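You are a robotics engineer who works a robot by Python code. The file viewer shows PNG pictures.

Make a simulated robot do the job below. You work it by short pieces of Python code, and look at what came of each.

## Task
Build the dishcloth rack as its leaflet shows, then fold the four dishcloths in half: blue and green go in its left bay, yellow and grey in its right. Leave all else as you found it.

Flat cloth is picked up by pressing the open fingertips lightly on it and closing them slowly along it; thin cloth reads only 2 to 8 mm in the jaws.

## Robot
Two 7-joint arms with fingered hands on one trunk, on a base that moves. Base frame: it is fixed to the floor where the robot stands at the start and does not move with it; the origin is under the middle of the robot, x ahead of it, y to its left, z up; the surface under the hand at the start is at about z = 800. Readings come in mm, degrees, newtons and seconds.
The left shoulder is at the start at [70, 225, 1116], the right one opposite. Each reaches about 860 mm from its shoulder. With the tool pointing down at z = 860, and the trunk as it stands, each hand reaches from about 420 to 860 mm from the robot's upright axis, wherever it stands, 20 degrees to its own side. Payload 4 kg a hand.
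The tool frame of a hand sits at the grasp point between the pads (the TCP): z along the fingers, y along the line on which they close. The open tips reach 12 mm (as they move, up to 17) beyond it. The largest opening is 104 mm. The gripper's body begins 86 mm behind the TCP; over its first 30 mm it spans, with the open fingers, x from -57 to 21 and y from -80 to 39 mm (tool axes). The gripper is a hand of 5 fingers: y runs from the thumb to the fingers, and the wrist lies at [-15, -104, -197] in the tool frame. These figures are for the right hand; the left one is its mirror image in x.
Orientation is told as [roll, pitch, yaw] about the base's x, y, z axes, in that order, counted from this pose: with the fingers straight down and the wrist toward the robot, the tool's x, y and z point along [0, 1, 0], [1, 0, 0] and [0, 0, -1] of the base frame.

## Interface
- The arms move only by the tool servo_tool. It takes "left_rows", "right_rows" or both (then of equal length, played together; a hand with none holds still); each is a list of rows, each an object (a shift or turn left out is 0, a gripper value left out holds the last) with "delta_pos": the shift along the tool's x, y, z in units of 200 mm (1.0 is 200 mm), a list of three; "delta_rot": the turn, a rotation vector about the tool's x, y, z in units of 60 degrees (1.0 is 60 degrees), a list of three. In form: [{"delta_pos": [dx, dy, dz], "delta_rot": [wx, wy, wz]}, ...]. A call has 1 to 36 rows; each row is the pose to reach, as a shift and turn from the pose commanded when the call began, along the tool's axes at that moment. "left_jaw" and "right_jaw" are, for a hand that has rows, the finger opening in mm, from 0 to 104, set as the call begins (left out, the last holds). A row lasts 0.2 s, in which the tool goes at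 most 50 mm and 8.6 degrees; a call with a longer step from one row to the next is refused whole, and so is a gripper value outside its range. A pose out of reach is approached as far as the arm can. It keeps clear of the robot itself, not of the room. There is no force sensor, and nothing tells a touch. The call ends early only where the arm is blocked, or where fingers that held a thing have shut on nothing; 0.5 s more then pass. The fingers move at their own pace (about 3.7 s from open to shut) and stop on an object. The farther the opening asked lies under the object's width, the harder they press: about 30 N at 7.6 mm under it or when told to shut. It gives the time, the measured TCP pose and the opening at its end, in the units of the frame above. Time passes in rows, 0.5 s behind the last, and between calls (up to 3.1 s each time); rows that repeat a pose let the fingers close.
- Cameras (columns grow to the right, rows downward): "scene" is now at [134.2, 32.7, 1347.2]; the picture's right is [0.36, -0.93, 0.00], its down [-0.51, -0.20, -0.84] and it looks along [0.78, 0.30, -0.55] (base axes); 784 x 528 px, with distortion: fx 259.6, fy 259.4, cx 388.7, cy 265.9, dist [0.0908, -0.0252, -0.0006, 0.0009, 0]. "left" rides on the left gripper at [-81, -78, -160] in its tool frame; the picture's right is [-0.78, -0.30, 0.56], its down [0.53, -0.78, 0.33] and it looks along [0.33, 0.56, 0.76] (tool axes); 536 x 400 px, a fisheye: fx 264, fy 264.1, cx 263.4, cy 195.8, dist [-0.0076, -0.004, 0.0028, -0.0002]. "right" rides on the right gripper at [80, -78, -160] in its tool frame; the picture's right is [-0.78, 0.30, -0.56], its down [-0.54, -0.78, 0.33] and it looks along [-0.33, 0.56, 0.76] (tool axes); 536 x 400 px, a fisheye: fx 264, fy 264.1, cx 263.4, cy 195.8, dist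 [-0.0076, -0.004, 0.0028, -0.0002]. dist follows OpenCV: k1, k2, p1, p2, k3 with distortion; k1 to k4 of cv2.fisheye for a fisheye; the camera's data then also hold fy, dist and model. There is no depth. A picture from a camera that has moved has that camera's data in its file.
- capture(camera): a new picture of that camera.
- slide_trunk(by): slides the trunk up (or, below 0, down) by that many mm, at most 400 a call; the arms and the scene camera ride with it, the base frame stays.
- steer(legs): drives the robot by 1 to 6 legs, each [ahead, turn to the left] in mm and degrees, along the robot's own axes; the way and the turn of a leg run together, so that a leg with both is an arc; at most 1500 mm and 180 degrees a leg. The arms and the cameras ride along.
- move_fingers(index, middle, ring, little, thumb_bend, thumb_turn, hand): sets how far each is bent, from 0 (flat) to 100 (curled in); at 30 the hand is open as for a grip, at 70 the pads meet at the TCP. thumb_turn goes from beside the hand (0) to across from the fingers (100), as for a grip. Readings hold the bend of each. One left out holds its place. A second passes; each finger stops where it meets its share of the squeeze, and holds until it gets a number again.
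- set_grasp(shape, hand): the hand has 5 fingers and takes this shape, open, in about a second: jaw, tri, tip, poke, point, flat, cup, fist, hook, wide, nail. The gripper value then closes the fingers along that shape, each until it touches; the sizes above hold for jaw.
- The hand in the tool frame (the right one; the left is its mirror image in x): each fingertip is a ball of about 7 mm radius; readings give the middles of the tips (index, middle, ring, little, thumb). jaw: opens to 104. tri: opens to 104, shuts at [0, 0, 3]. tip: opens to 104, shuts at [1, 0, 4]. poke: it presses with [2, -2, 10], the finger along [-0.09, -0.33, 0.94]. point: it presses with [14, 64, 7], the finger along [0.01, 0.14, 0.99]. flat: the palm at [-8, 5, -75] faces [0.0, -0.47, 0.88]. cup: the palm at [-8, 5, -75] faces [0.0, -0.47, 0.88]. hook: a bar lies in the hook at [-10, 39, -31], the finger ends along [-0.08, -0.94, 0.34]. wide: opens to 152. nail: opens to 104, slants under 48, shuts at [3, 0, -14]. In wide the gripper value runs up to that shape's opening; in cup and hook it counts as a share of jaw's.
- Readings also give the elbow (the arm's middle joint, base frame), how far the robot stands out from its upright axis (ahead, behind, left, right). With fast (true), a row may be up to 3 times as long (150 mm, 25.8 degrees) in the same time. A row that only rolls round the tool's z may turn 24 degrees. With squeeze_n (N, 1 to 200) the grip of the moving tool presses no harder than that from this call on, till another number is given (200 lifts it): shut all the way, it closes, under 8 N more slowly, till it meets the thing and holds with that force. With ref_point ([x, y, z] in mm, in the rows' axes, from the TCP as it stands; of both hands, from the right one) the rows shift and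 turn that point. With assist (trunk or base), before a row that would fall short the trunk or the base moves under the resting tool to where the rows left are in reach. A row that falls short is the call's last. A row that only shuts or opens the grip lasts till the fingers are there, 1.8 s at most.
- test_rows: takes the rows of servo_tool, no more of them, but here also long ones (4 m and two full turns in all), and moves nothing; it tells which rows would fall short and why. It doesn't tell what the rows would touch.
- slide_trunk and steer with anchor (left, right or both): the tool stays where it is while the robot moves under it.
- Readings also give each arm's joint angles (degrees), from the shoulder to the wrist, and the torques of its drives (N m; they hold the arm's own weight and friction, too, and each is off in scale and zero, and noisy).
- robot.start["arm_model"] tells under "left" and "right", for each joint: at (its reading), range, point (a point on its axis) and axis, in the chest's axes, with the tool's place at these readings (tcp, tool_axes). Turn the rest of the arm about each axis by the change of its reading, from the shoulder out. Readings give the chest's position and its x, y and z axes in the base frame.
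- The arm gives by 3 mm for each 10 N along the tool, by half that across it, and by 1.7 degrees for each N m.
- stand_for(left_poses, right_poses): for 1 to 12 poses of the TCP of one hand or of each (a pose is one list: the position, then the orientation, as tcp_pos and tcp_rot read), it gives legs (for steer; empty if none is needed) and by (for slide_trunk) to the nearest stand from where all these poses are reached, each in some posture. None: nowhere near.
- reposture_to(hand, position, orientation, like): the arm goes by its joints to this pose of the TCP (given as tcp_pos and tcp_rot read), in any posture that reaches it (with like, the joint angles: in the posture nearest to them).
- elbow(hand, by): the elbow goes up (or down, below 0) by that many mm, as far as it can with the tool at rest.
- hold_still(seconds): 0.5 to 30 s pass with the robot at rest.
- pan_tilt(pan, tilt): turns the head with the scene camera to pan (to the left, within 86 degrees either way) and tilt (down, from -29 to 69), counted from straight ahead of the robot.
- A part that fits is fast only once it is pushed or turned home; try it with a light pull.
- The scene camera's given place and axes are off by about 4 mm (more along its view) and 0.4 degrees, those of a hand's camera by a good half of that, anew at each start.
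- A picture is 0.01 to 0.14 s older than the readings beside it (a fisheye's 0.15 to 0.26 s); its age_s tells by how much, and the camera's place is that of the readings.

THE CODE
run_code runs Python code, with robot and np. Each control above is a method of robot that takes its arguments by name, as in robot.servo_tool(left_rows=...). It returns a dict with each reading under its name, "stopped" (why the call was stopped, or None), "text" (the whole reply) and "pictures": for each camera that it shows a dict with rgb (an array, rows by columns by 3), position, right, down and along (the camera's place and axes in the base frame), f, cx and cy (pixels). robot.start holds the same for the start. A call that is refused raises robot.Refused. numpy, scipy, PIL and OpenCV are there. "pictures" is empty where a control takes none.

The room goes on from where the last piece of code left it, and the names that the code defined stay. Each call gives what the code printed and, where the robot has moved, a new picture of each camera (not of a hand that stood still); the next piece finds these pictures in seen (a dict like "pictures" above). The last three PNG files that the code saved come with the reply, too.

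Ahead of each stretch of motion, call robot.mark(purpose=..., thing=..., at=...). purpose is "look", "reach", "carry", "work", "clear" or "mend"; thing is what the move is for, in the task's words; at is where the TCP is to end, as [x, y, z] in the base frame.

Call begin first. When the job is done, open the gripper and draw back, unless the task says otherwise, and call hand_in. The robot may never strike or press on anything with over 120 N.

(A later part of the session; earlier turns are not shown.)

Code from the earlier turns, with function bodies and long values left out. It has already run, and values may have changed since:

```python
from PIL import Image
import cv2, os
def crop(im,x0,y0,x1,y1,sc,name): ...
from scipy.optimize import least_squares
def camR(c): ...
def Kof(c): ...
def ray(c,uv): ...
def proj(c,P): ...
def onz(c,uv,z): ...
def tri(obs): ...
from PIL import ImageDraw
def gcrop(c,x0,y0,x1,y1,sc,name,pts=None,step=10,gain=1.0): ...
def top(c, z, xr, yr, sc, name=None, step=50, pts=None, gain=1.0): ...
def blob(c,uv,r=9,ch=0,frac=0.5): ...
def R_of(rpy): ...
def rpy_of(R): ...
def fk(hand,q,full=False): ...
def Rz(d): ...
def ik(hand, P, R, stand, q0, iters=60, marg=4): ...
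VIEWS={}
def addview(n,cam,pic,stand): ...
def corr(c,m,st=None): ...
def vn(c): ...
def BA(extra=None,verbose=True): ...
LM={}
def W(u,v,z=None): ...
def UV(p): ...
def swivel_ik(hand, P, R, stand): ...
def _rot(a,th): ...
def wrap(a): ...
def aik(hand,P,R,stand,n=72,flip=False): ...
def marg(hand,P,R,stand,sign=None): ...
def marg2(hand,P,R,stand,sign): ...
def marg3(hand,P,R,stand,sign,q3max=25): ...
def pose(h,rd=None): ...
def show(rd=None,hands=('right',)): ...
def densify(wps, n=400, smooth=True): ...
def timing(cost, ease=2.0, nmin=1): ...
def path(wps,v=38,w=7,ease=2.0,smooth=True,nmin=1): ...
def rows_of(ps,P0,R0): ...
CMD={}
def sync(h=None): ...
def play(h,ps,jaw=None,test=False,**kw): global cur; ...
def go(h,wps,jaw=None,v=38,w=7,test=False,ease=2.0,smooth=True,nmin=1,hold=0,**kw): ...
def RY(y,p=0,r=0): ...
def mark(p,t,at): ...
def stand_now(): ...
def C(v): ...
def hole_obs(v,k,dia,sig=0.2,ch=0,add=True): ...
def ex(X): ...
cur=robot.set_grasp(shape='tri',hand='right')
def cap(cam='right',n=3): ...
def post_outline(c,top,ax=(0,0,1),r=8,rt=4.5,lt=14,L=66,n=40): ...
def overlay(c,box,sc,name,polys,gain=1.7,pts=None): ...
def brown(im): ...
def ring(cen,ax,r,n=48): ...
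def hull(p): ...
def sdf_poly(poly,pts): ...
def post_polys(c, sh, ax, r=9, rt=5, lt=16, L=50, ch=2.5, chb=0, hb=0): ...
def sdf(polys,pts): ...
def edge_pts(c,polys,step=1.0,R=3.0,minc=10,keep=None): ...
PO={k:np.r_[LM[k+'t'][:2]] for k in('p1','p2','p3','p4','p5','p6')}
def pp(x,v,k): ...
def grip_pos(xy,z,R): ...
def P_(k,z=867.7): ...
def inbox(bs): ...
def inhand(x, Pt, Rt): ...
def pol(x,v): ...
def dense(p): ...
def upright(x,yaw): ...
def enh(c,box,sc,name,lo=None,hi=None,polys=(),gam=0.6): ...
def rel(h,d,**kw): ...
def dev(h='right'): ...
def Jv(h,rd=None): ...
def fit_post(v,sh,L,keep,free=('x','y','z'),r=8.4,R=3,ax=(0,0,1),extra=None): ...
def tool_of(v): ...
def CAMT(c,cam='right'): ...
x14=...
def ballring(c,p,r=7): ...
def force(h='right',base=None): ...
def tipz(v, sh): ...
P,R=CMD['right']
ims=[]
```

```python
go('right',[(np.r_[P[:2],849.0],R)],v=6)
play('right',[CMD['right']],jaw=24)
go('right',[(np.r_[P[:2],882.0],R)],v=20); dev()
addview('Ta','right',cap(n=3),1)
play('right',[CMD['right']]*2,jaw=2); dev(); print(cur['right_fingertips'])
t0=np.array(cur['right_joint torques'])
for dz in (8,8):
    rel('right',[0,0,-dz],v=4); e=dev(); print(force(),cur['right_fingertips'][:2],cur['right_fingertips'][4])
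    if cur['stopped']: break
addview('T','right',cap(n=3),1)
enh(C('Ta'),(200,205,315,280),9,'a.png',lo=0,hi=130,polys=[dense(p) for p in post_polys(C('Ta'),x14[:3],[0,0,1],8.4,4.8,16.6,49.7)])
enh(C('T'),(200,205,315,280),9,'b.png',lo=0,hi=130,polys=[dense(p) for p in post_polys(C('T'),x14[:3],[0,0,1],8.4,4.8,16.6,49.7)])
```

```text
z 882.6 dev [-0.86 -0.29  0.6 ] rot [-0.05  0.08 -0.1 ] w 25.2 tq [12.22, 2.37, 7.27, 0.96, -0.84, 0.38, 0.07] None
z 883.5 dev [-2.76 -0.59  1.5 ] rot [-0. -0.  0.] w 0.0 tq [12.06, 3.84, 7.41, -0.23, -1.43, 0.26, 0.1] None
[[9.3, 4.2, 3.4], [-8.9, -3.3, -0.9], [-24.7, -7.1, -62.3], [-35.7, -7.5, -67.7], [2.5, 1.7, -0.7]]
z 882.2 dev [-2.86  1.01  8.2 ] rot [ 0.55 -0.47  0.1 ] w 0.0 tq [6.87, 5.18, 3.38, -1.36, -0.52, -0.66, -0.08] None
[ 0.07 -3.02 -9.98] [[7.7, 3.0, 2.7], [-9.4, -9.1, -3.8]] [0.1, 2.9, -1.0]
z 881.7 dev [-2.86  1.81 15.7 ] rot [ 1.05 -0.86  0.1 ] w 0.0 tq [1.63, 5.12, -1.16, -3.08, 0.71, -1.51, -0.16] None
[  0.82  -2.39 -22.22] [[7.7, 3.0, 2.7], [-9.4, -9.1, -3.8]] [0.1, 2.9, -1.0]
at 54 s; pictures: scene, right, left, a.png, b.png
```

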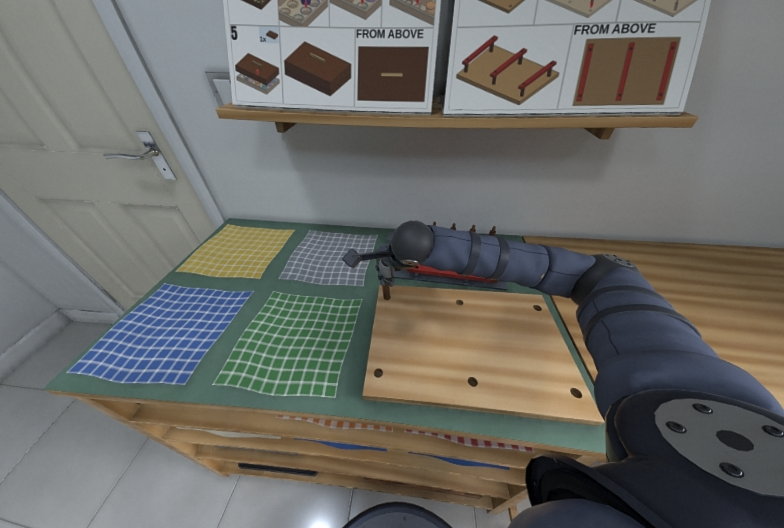

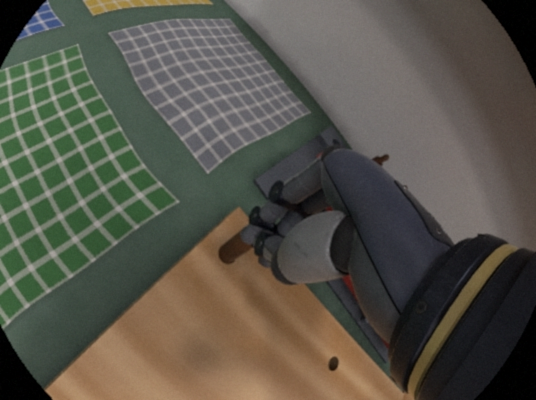

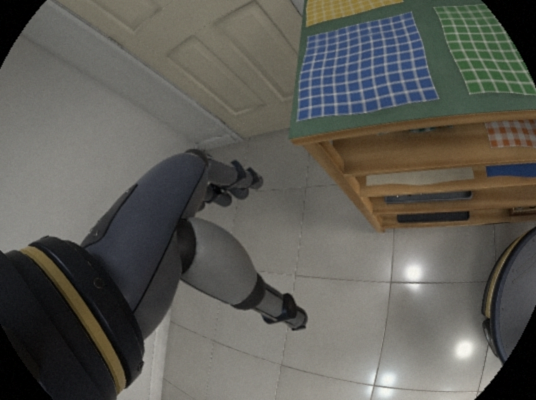

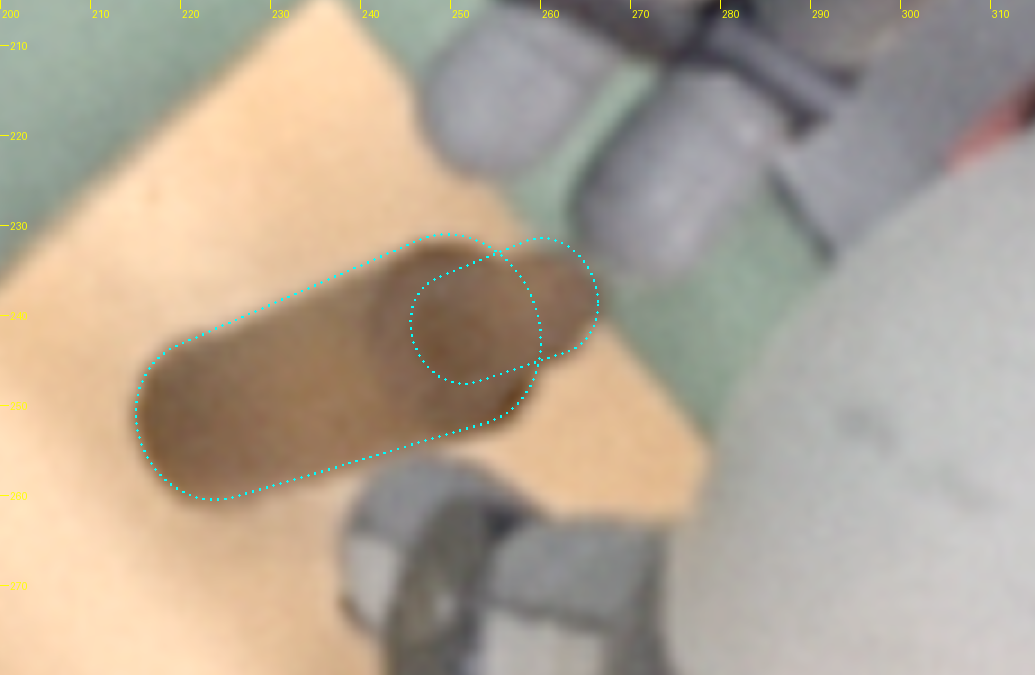

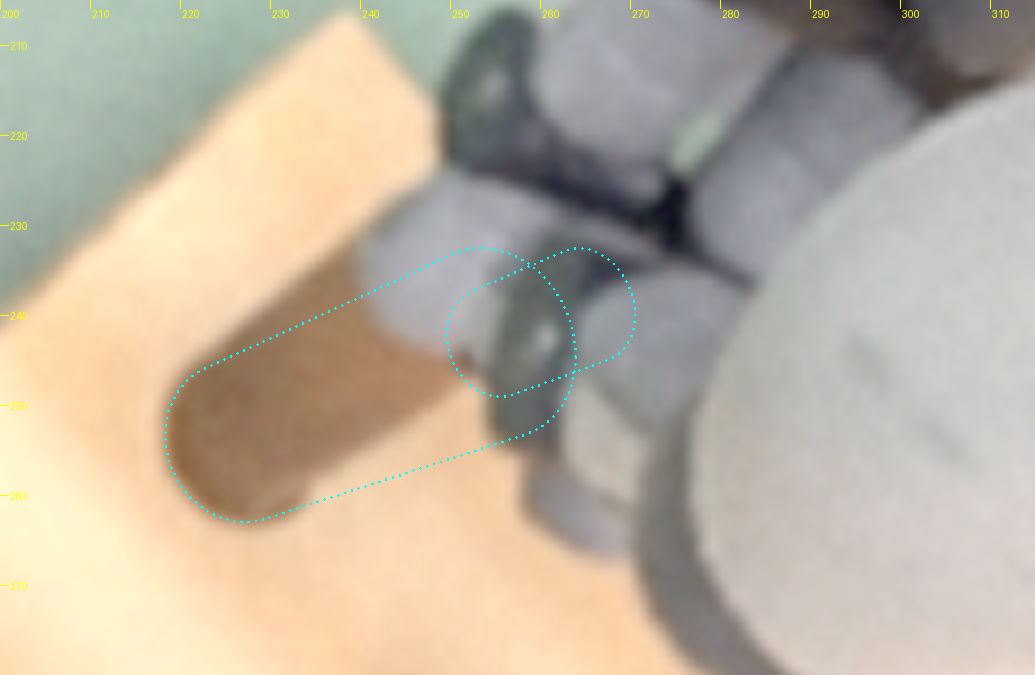

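```python
mark('mend','first post: let it stand upright again',np.r_[P[:2],900])
go('right',[(np.r_[P[:2],882.0],R)],v=6); dev()
play('right',[CMD['right']]*5,jaw=34); dev()
go('right',[(np.r_[P[:2],905.0],R)],v=15); dev()
addview('Ta','right',cap(n=3),1)
enh(C('Ta'),(190,205,305,280),9,'a.png',lo=0,hi=130,polys=[dense(p) for p in post_polys(C('Ta'),x14[:3],[0,0,1],8.4,4.8,16.6,49.7)])
hole_obs('Ta','FM',18,add=False)
```

```text
z 882.7 dev [-3.06 -0.49  0.7 ] rot [-0.  -0.   0.1] w 0.0 tq [12.87, 3.74, 7.28, -0.62, -1.47, -0.08, 0.07] None
z 881.7 dev [-0.36 -0.19 -0.3 ] rot [-0.05  0.08 -0.1 ] w 34.9 tq [12.46, 3.32, 7.39, 1.48, -0.78, 0.29, 0.12] None
z 905.0 dev [-0.16 -0.09  0.  ] rot [-0.08 -0.05 -0.1 ] w 34.9 tq [12.74, 2.48, 6.95, 0.92, -0.67, 0.22, 0.07] None
Ta FM dpx [ 1.82 -0.92] dia 17.6
at 59 s; pictures: scene, right, left, a.png
```

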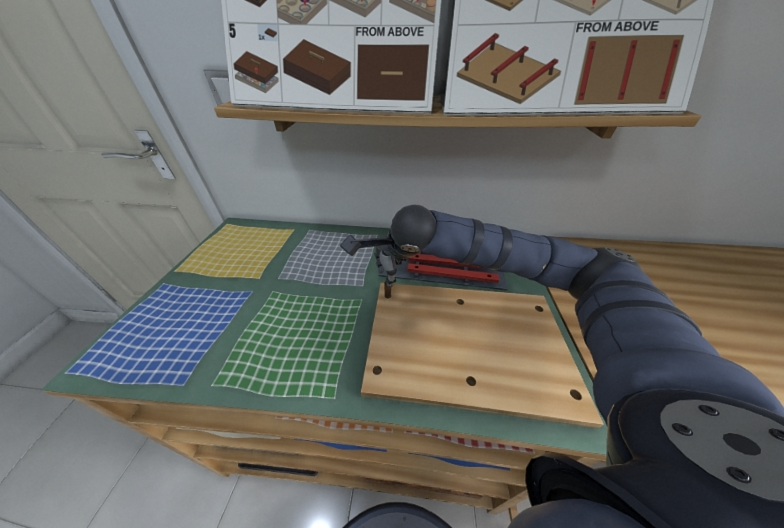

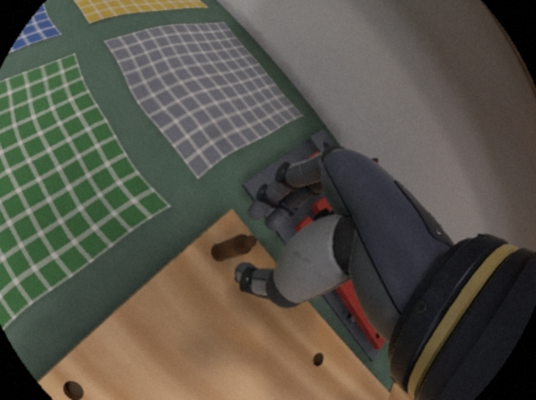

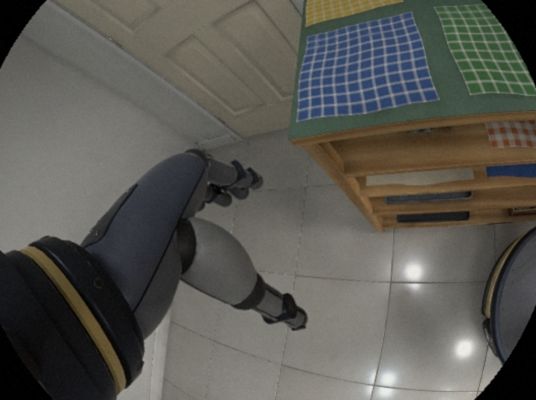

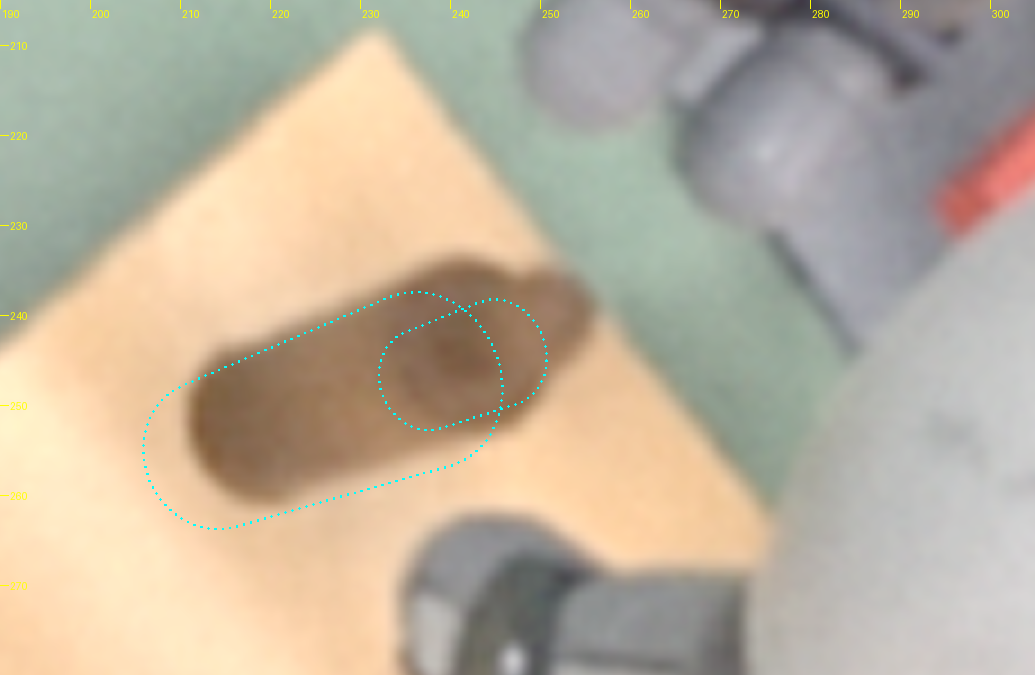

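```python
ZB=820.6
HL={'FL':(100,185),'FM':(100,0),'FR':(100,-185),'NL':(-100,185),'NM':(-100,0),'NR':(-100,-185)}
def holeP(k,b=None):
    b=BP if b is None else b; return np.r_[b[:2],ZB]+Rz(b[2])@np.r_[HL[k],0]
BP=np.array([597.,220,12.4])
BP=least_squares(lambda b:np.concatenate([(holeP(k,b)-LM[k])[:2] for k in HL]),BP).x; BP0=BP.copy(); print(BP,[ (holeP(k)-LM[k]).round(1) for k in HL])
def hole_meas(c,P,dia=18,ch=0):
    uv=proj(c,P); d=np.linalg.norm(P-c['position']); rad=dia/2/d*c['f']
    for it in range(2):
        cc,ax,ct=blob(c,uv,r=rad*1.35+3,ch=ch); uv=cc
    q=onz(c,ct,P[2]); m=cv2.moments(cv2.convexHull(q[:,:2].astype(np.float32)))
    return np.array([m['m10']/m['m00'],m['m01']/m['m00'],P[2]]),2*np.sqrt(m['m00']/np.pi)
def fit_board(items,upd=True):
    global BP
    ms=[]
    for v,k in items:
        c=C(v); p,d=hole_meas(c,holeP(k)); sig=np.linalg.norm(p-c['position'])/264*0.35+(0.6 if VIEWS[v][0]=='scene' else 0)
        if 16<d<20.5: ms.append((v,k,p,sig,d))
        else: print('skip',v,k,d)
    b=least_squares(lambda b:np.concatenate([(holeP(k,b)-p)[:2]/sg for v,k,p,sg,d in ms]),BP).x
    for v,k,p,sg,d in ms: print(' ',v,k,(p-holeP(k,b))[:2],'d %.1f'%d)
    print('board',b,'change',b-BP)
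    if upd: BP=b
addview('S5','scene',cap('scene',3),1)
BP=BP+[1.5,0,-1.3]
fit_board([('Ta','FM'),('Ta','NL')]+[('S5',k) for k in('FM','FR','NL','NM','NR')])
xp,e,pl,sd=fit_post('Ta',np.r_[holeP('FL')[:2],870.4],49.8,None); print(xp,sd,xp[:2]-holeP('FL')[:2])
enh(C('Ta'),(190,205,305,280),9,'a.png',lo=0,hi=130,polys=[dense(p) for p in pl])
```

```text
[596.34 220.22  12.45] [array([ 0.1, -0.2, -0.1]), array([-0. ,  0.1, -0.2]), array([-0.2,  0.1, -0.1]), array([-0.1, -0. , -0.1]), array([ 0.2,  0.1, -0.1]), array([ 0. , -0.1, -0.1])]
skip Ta NL 21.774449423690086
  Ta FM [-0.01 -0.11] d 17.9
  S5 FM [-0.43  0.44] d 17.8
  S5 FR [0.14 0.24] d 17.4
  S5 NL [0.06 0.13] d 18.5
  S5 NM [-0.03  0.28] d 18.2
  S5 NR [0.38 0.02] d 18.0
board [598.94 221.13  11.05] change [ 1.11  0.91 -0.1 ]
[660.84 422.43 871.26  -0.    -0.  ] 0.29683309427450216 [-0.77  0.56]
at 59 s; pictures: a.png
```

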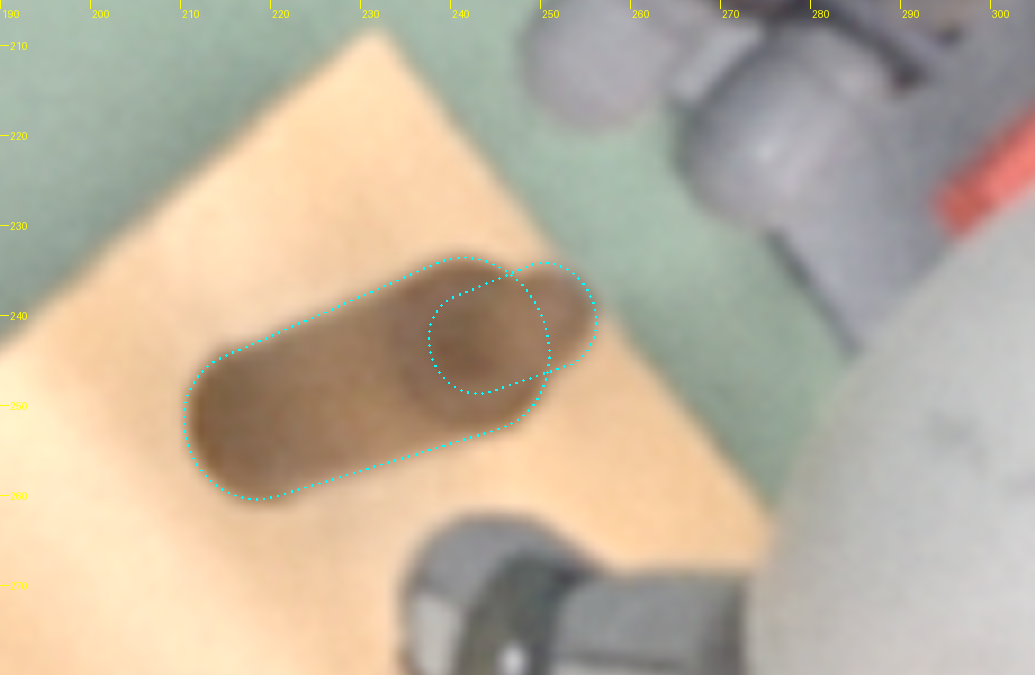

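```python
PALM=np.array([-8,5,-75.])
def palm_pose(pt,yaw):
    R=RY(yaw,-28.1); return np.array(pt)-R@PALM,R
topFL=np.r_[holeP('FL')[:2],888.5]
for yaw in(25,45):
    Pp,Rp=palm_pose(topFL+[0,0,12],yaw); print(Rp@np.array([0,-.47,.88]))
    m,q=marg3('right',Pp-[0,0,40],Rp,stand_now(),-1); print(yaw,m,q)
    go('right',[(Pp,Rp),(Pp-[0,0,40],Rp)],test=True)
```

```text
[-0. -0. -1.]
25 28.45541407193022 [  77.46   50.83 -114.11  115.54   -5.47  -68.92  109.87]
every row is in reach
right fingertips at the last pose, as now bent (base frame): [[695.0, 467.0, 800.0], [705.0, 453.0, 800.0], [670.0, 407.0, 837.0], [674.0, 395.0, 843.0], [665.0, 434.0, 778.0]]
[-0. -0. -1.]
45 30.156241661471498 [  70.92   59.8  -105.39  113.84  -12.62  -41.7    99.31]
every row is in reach
right fingertips at the last pose, as now bent (base frame): [[677.0, 476.0, 800.0], [692.0, 466.0, 800.0], [675.0, 411.0, 837.0], [682.0, 401.0, 843.0], [660.0, 434.0, 778.0]]
at 59 s; pictures: scene
```

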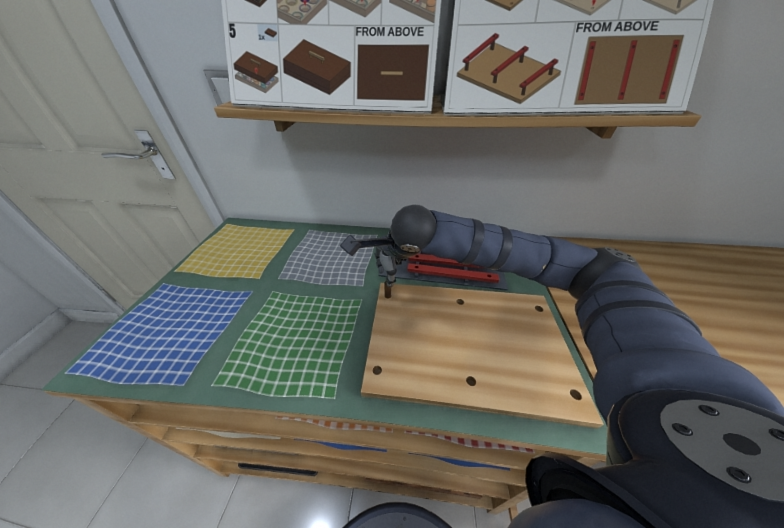

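```python
Pp,Rp=palm_pose(topFL+[0,0,10],30)
mark('work','press the first post home with the palm',Pp-[0,0,10])
cur=robot.set_grasp(shape='flat',hand='right'); tips=np.array(cur['right_fingertips']); print(tips,((tips-PALM)@Rp.T)[:,2])
Pm,Rm=palm_pose(topFL+[0,0,45],28)
go('right',[(Pm,Rm),(Pp,Rp)],v=25); dev()
t0=np.array(cur['right_joint torques'])
addview('T','right',cap(n=2),1)
enh(C('T'),(240,120,420,300),5,'a.png',lo=0,hi=130,polys=[dense(p) for p in post_polys(C('T'),xp[:3],[0,0,1],8.4,4.8,16.6,49.7)])
```

```text
[[ 12.   91.4 -19.2]
 [-11.5 104.1 -16.7]
 [-32.2  92.2 -17.8]
 [-56.   67.8 -28.1]
 [ 45.9  54.  -45.6]] [ -8.53  -4.75  -9.39 -11.79  -2.85]
z 829.7 dev [-0.82 -0.01 -0.29] rot [-0.13  0.02  0.15] w 0.0 tq [11.32, 4.98, 7.57, 2.93, -1.01, 0.1, 0.05] None
at 62 s; pictures: scene, right, a.png
```

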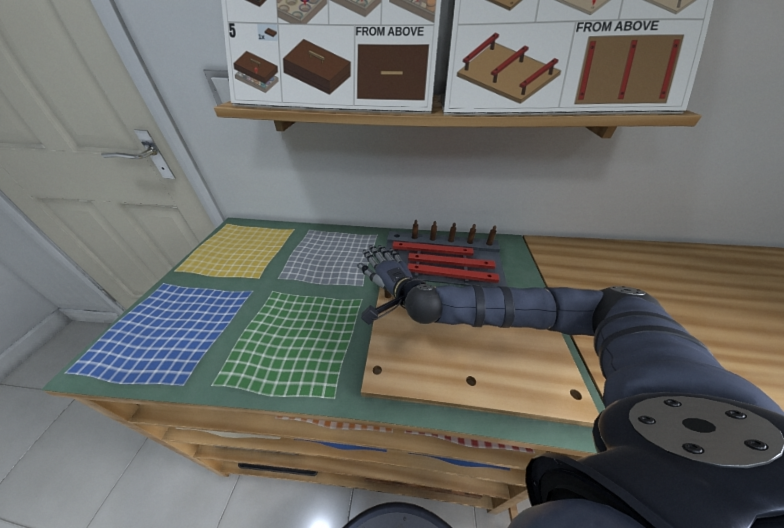

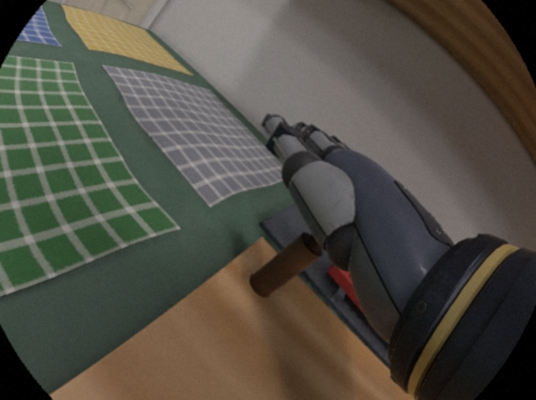

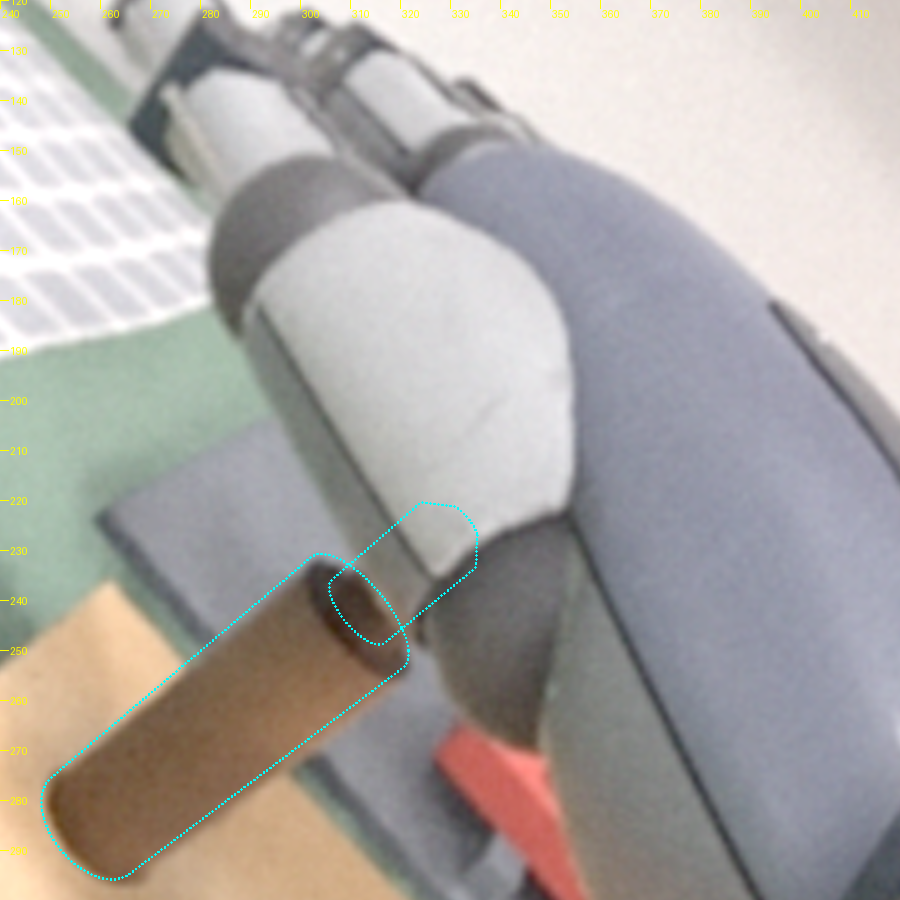

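```python
def palm_now(): P,R=pose('right'); return P+R@PALM
def Jp(h,off):
    p,r_,pts,axs=fk(h,cur[h+'_joint angles'],True); p=p+r_@off; A=np.array(cur['chest axes']).T
    return (A@np.cross(axs,p-pts).T)/1000
def forcep(off=PALM,h='right'): return np.linalg.lstsq(Jp(h,off).T,np.array(cur[h+'_joint torques'])-t0,rcond=None)[0]
def shoulder_px(v,sh):
    c=C(v); a=proj(c,sh-[0,0,10]); b=proj(c,sh); return a,b
pn0=palm_now(); ims=[]
for dz in (14,8,7,6):
    lat=(pn0-palm_now()); lat[2]=0
    rel('right',lat*0.8+[0,0,-dz],v=5); e=dev(); F=forcep(); print('palm',palm_now()-pn0,'F',F)
    addview('T','right',cap(n=2),1)
    ims.append(np.array(enh(C('T'),(250,205,350,300),5,None,lo=0,hi=130,polys=[dense(p) for p in post_polys(C('T'),xp[:3],[0,0,1],8.4,4.8,16.6,50.6)])))
    if cur['stopped'] or F[2]<-45: break
Image.fromarray(np.hstack(ims)).save('a.png')
```

```text
z 816.6 dev [-0.72 -0.31  0.61] rot [-0.13  0.02  0.05] w 0.0 tq [10.46, 5.03, 7.03, 3.1, -1.11, 0.19, 0.1] None
palm [  0.05  -0.27 -13.1 ] F [-1.19 -1.18 -0.74]
z 812.1 dev [-0.97  0.07  4.11] rot [-0.13 -0.12  0.11] w 0.0 tq [7.92, 4.1, 4.5, 1.5, -0.01, 0.15, 0.02] None
palm [ -0.38   0.31 -17.64] F [ 0.38  2.78 -8.38]
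z 811.2 dev [-0.78  0.12 10.21] rot [-0.33 -0.03  0.16] w 0.0 tq [3.09, 4.14, 0.32, 0.02, 1.5, -0.22, -0.05] None
palm [  0.25   0.34 -18.42] F [ -0.77   1.66 -18.04]
z 810.7 dev [-1.18  1.09 15.71] rot [-0.4   0.05  0.26] w 0.0 tq [-1.41, 4.24, -3.69, -1.66, 2.85, -0.49, -0.04] None
palm [ -0.21   1.08 -18.87] F [ -1.18   1.21 -27.58]
at 66 s; pictures: scene, right, a.png
```

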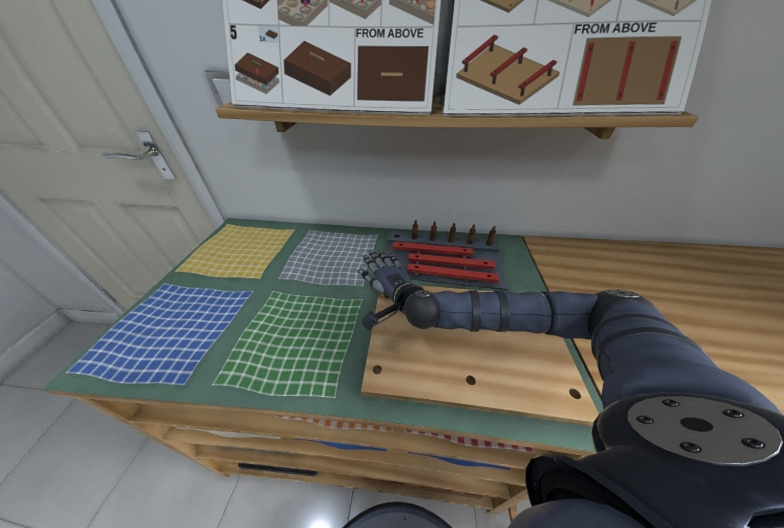

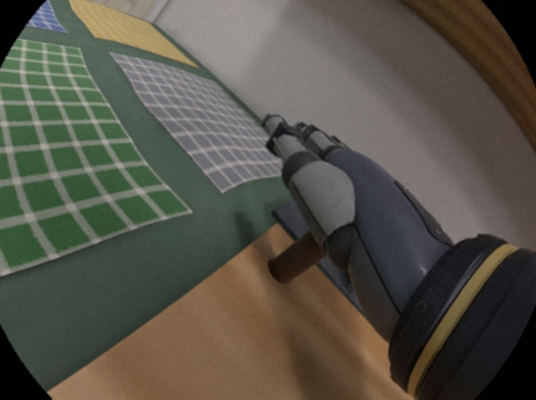

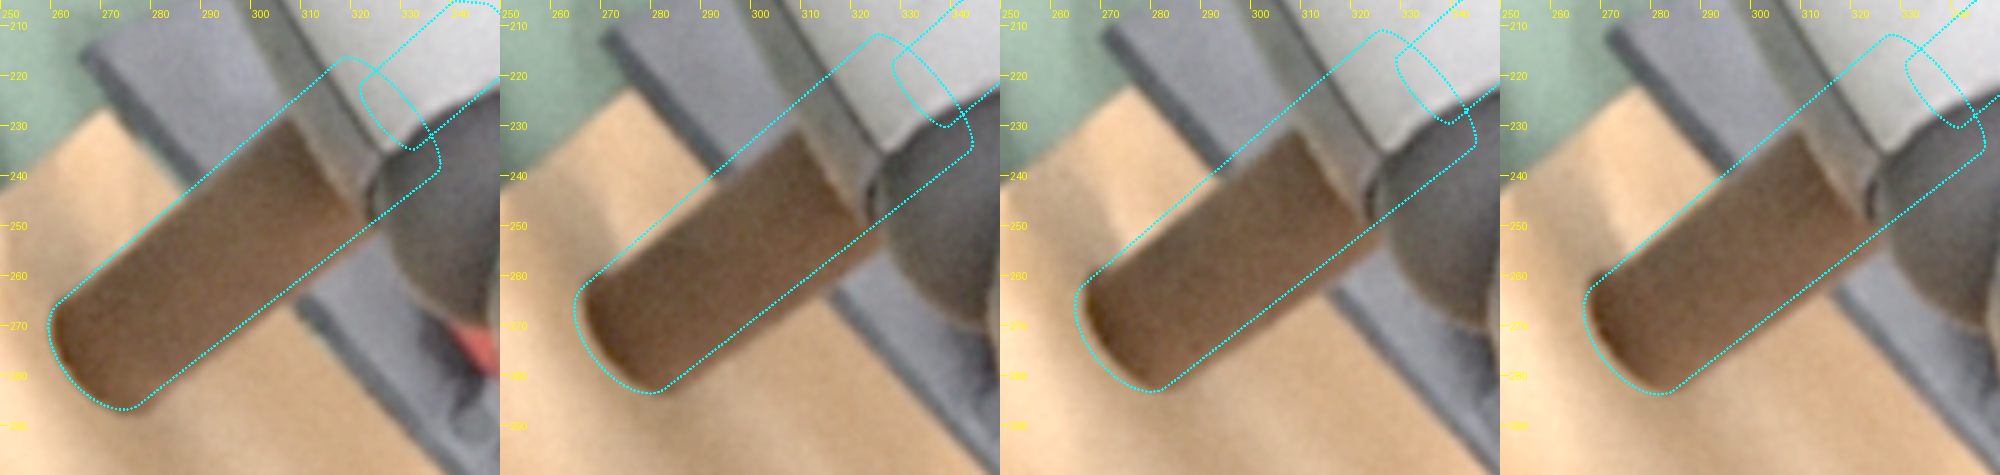

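```python
pn1=palm_now(); ims=[]
for dz in (6,6):
    lat=(pn0-palm_now()); lat[2]=0
    rel('right',lat*0.8+[0,0,-dz],v=5); e=dev(); F=forcep(); print('palm',palm_now()-pn0,'F',F)
    addview('T','right',cap(n=2),1)
    ims.append(np.array(enh(C('T'),(250,205,350,300),7,None,lo=0,hi=130,polys=[dense(p) for p in post_polys(C('T'),xp[:3],[0,0,1],8.4,4.8,16.6,50.6)])))
    if cur['stopped'] or F[2]<-45: break
Image.fromarray(np.hstack(ims)).save('a.png')
```

```text
z 810.4 dev [-1.55  0.66 21.41] rot [-0.66  0.21  0.41] w 0.0 tq [-5.3, 4.19, -7.09, -3.05, 3.98, -0.5, -0.14] None
palm [ -0.15   0.06 -19.  ] F [ -1.51   1.2  -35.82]
z 810.1 dev [-1.57  1.51 27.11] rot [-0.73  0.02  0.42] w 0.0 tq [-9.81, 3.84, -11.09, -4.61, 5.2, -0.76, -0.15] None
palm [ -0.28   0.93 -19.33] F [ -2.04   1.68 -45.43]
at 68 s; pictures: scene, a.png
```

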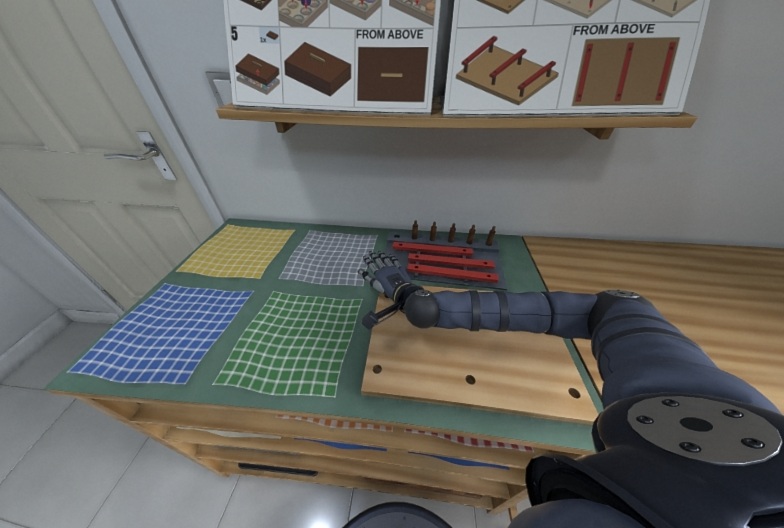

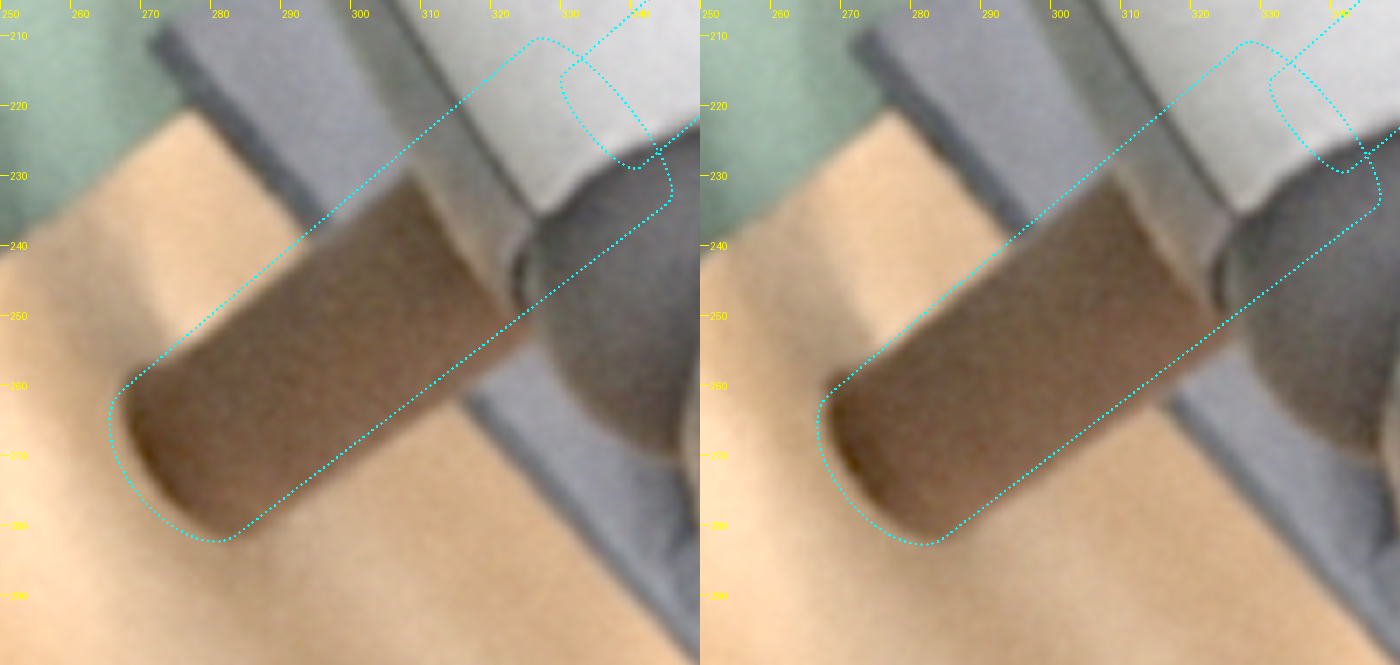

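```python
Pm,Rm=palm_pose(topFL+[0,0,25],30)
mark('clear','first post',Pm)
go('right',[(Pp,Rp),(Pm,Rm)],v=12); dev()
addview('T','right',cap(n=4),1)
xq,e,pl,sd=fit_post('T',np.r_[holeP('FL')[:2],870.4],49.8,None); print(xq,sd,xq[:2]-holeP('FL')[:2])
xq,e,pl,sd=fit_post('T',np.r_[holeP('FL')[:2],870.4],49.8,None,free=('x','y','z','t')); print(xq,sd,xq[:2]-holeP('FL')[:2])
enh(C('T'),(225,220,335,320),9,'a.png',lo=0,hi=130,polys=[dense(p) for p in pl])
```

```text
z 845.7 dev [-0.42 -0.41  0.71] rot [-0.13  0.02  0.15] w 0.0 tq [11.27, 4.92, 7.37, 2.91, -1.09, 0.17, 0.09] None
[662.07 421.77 870.88   0.    -0.  ] 0.47851632799877186 [ 0.45 -0.09]
[661.83 421.72 870.97  -0.    -0.  ] 0.4697060894902274 [ 0.21 -0.15]
at 70 s; pictures: scene, right, left, a.png
```

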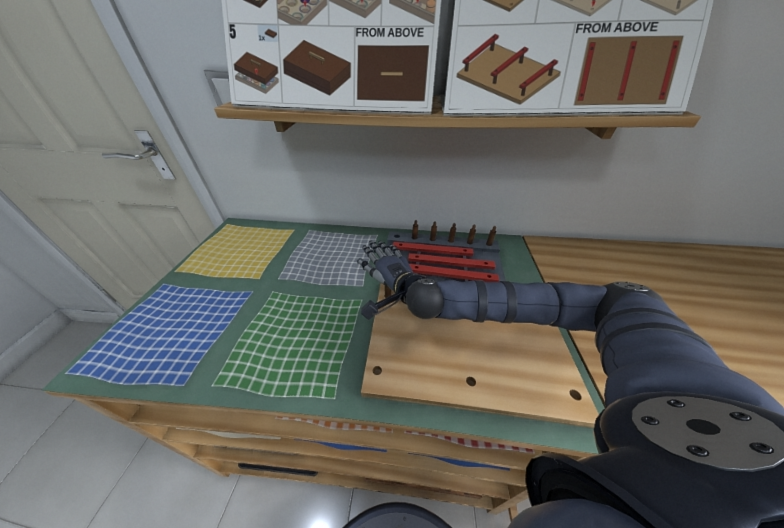

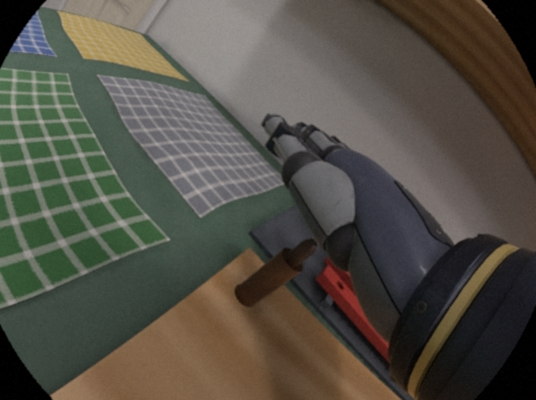

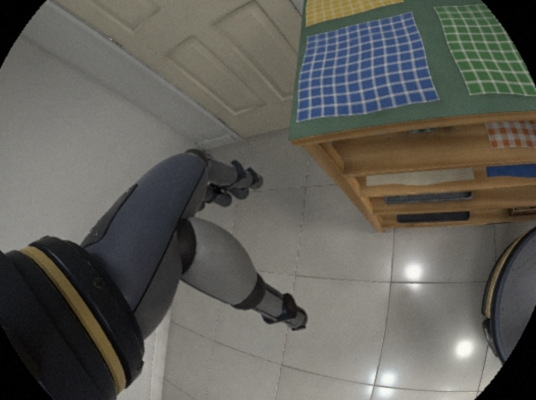

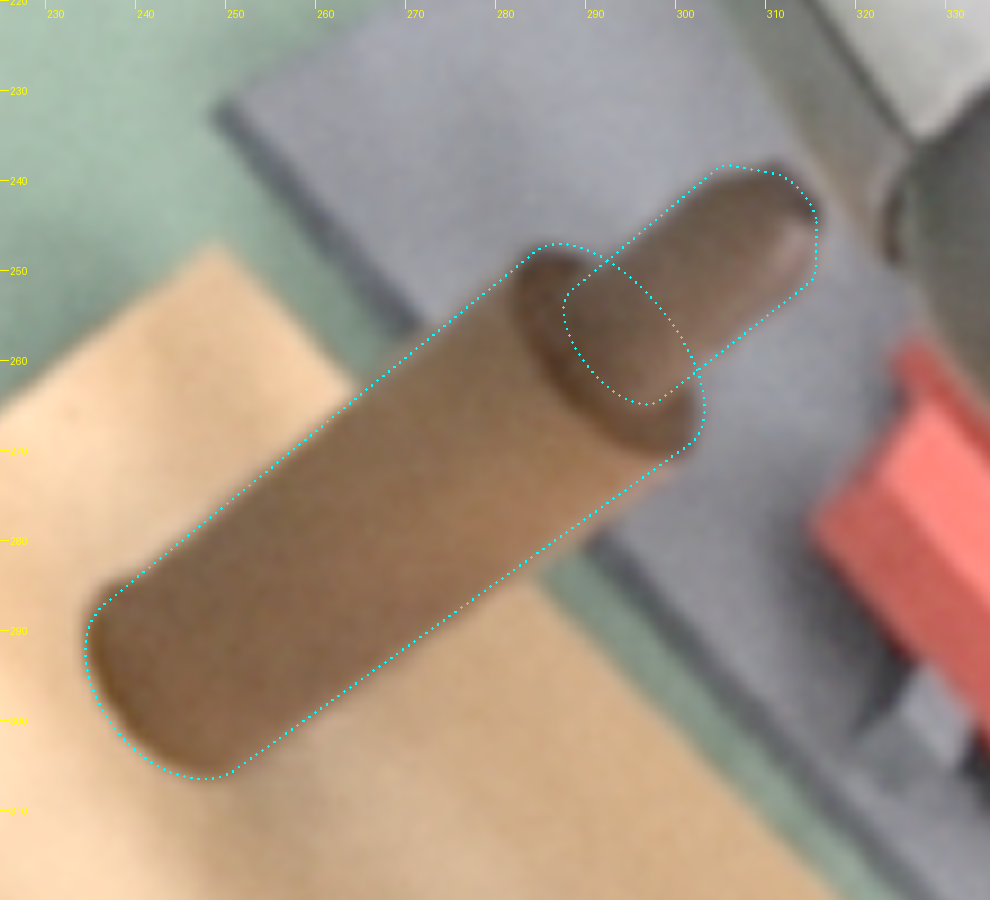

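```python
POSTS={'FL':xq[:3].copy()}
def above_post(k,yaw,z=897): return grip_pos(PO[k],z,RY(yaw))+W(-6,0,0)
mark('reach','second post of the dishcloth rack',grip_pos(PO['p2'],852,RY(8)))
go('right',[(W(760,283,900),RY(24,-14)),(W(850,255,915),RY(15))])
cur=robot.set_grasp(shape='tri',hand='right')
go('right',[(W(930,235,900),RY(10)),(above_post('p2',8),RY(8))],jaw=34,v=25); dev()
def locate_post(k,name='a.png'):
    addview('T','right',cap(n=3),1); c=C('T')
    sh=P_(k,868.6); a=proj(c,sh-[0,0,40])
    xq,e,pl,sd=fit_post('T',sh,53,lambda p:(p-a)@(proj(c,sh)-a)>0,free=('x','y'))
    print(k,'moved',xq[:2]-PO[k],'sd',sd); PO[k]=xq[:2].copy()
    u=proj(c,sh-[0,0,18]).astype(int)
    if name: enh(c,(u[0]-45,u[1]-35,u[0]+45,u[1]+35),9,name,lo=0,hi=130,polys=[dense(p) for p in pl])
locate_post('p2')
```

```text
z 897.3 dev [-0.28 -0.81  0.3 ] rot [0.09 0.03 0.3 ] w 34.2 tq [18.26, 1.97, 6.15, 2.2, -0.58, 0.75, 0.14] None
p2 moved [ 0.28 -0.75] sd 0.4786436135826668
at 76 s; pictures: scene, right, a.png
```

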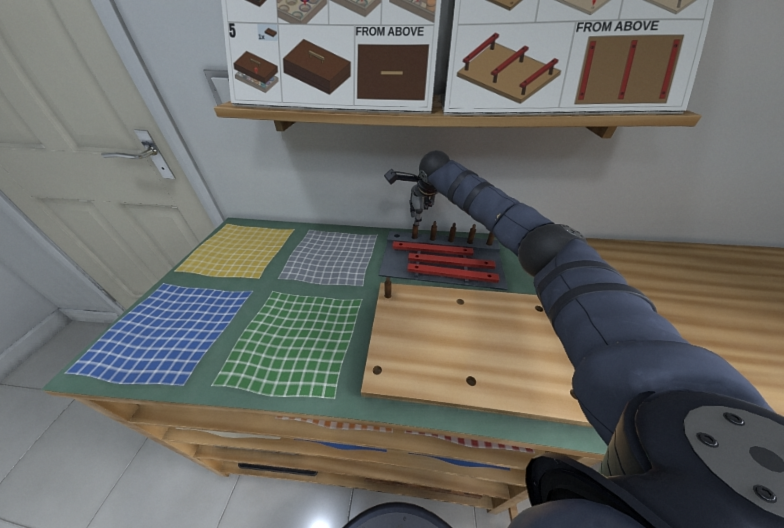

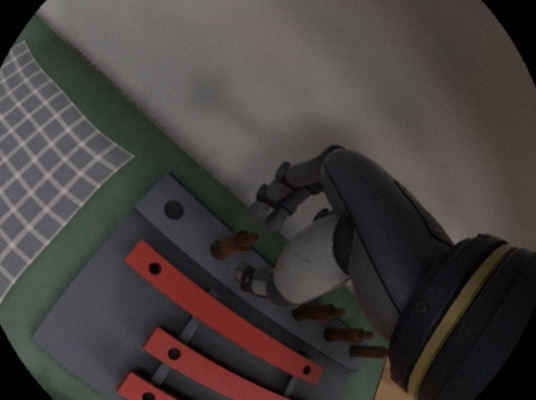

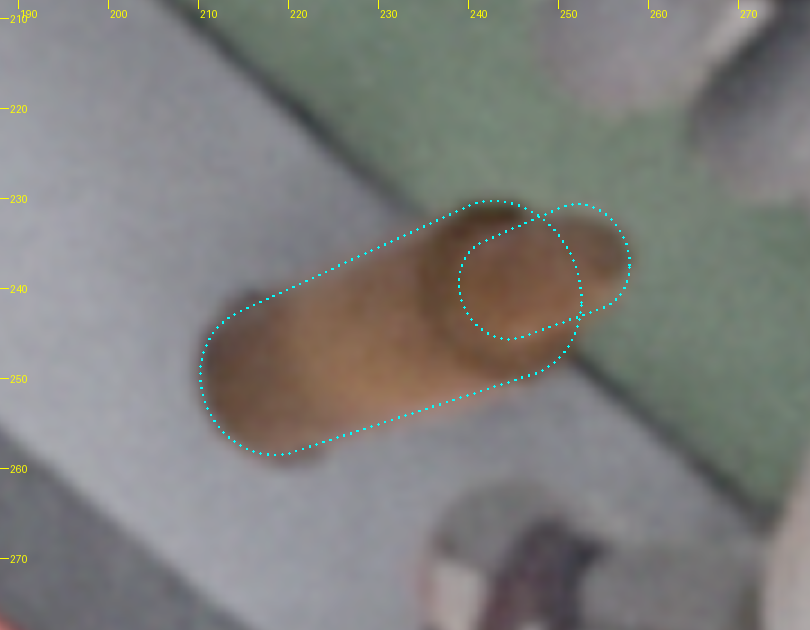

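```python
ZG=852.0
def pick_post(k,yaw):
    Rg=RY(yaw); g=grip_pos(PO[k],ZG,Rg)
    go('right',[(g+[0,0,33],Rg),(g,Rg)],v=20)
    play('right',[CMD['right']],jaw=9); print('grip',cur['right_grip_width'],[cur['right_fingertips'][i] for i in(0,1,4)])
    return g,Rg
def fit_inhand(v,x0,name='a.png',L=63.0,boxes=None):
    c=C(v); Pt,Rt=tool_of(v); x=np.array(x0,float)
    f=lambda x:post_polys(c,*inhand(x,Pt,Rt),8.3,4.7,17.0,L,ch=3,chb=1.5,hb=1.5)
    kp=inbox(boxes or [(212,228,243,262),(262,238,281,256),(286,214,300,234)])
    for it in range(3):
        e=edge_pts(c,f(x),keep=kp,R=3)
        rr=least_squares(lambda x:np.r_[sdf(f(x),e)/0.3,(x[:5]-x0[:5])/[0.7,0.7,0.05,0.05,0.5]],x[:5],loss='soft_l1',x_scale=[1,1,.02,.02,1]); x=rr.x
    print('in hand',x,'tilt',np.degrees(x[2:4]),'sd',np.std(rr.fun[:-5])*0.3)
    if name: 
        I=enh(c,(205,205,310,280),10,None,lo=0,hi=110,polys=[dense(p) for p in f(x)]); d=ImageDraw.Draw(I)
        for p in e: a,b=(p[0]-205)*10,(p[1]-205)*10; d.ellipse([a-1.5,b-1.5,a+1.5,b+1.5],fill=(255,0,0))
        I.save(name)
    return np.r_[x,L]
g,Rg=pick_post('p2',8)
mark('carry','second post to the far middle hole of the board',np.r_[holeP('FM')[:2],854])
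go('right',[(g+[0,0,36],Rg)],v=14); print('grip',cur['right_grip_width'],[cur['right_fingertips'][i] for i in(0,1,4)])
addview('T','right',cap(n=4),1)
XH=np.array([-0.2,3.2,0,0,868.6-ZG+3])
xin=fit_inhand('T',XH)
```

```text
grip 11.2 [[8.6, 12.0, 4.2], [-7.5, 11.2, 2.9], [0.3, -12.4, 1.9]]
grip 11.9 [[9.5, 12.6, 3.6], [-8.7, 11.9, 2.9], [0.3, -12.4, 1.9]]
in hand [-0.17  3.14 -0.    0.05 19.81] tilt [-0.23  2.87] sd 0.49095204901866263
at 79 s; pictures: scene, right, a.png
```

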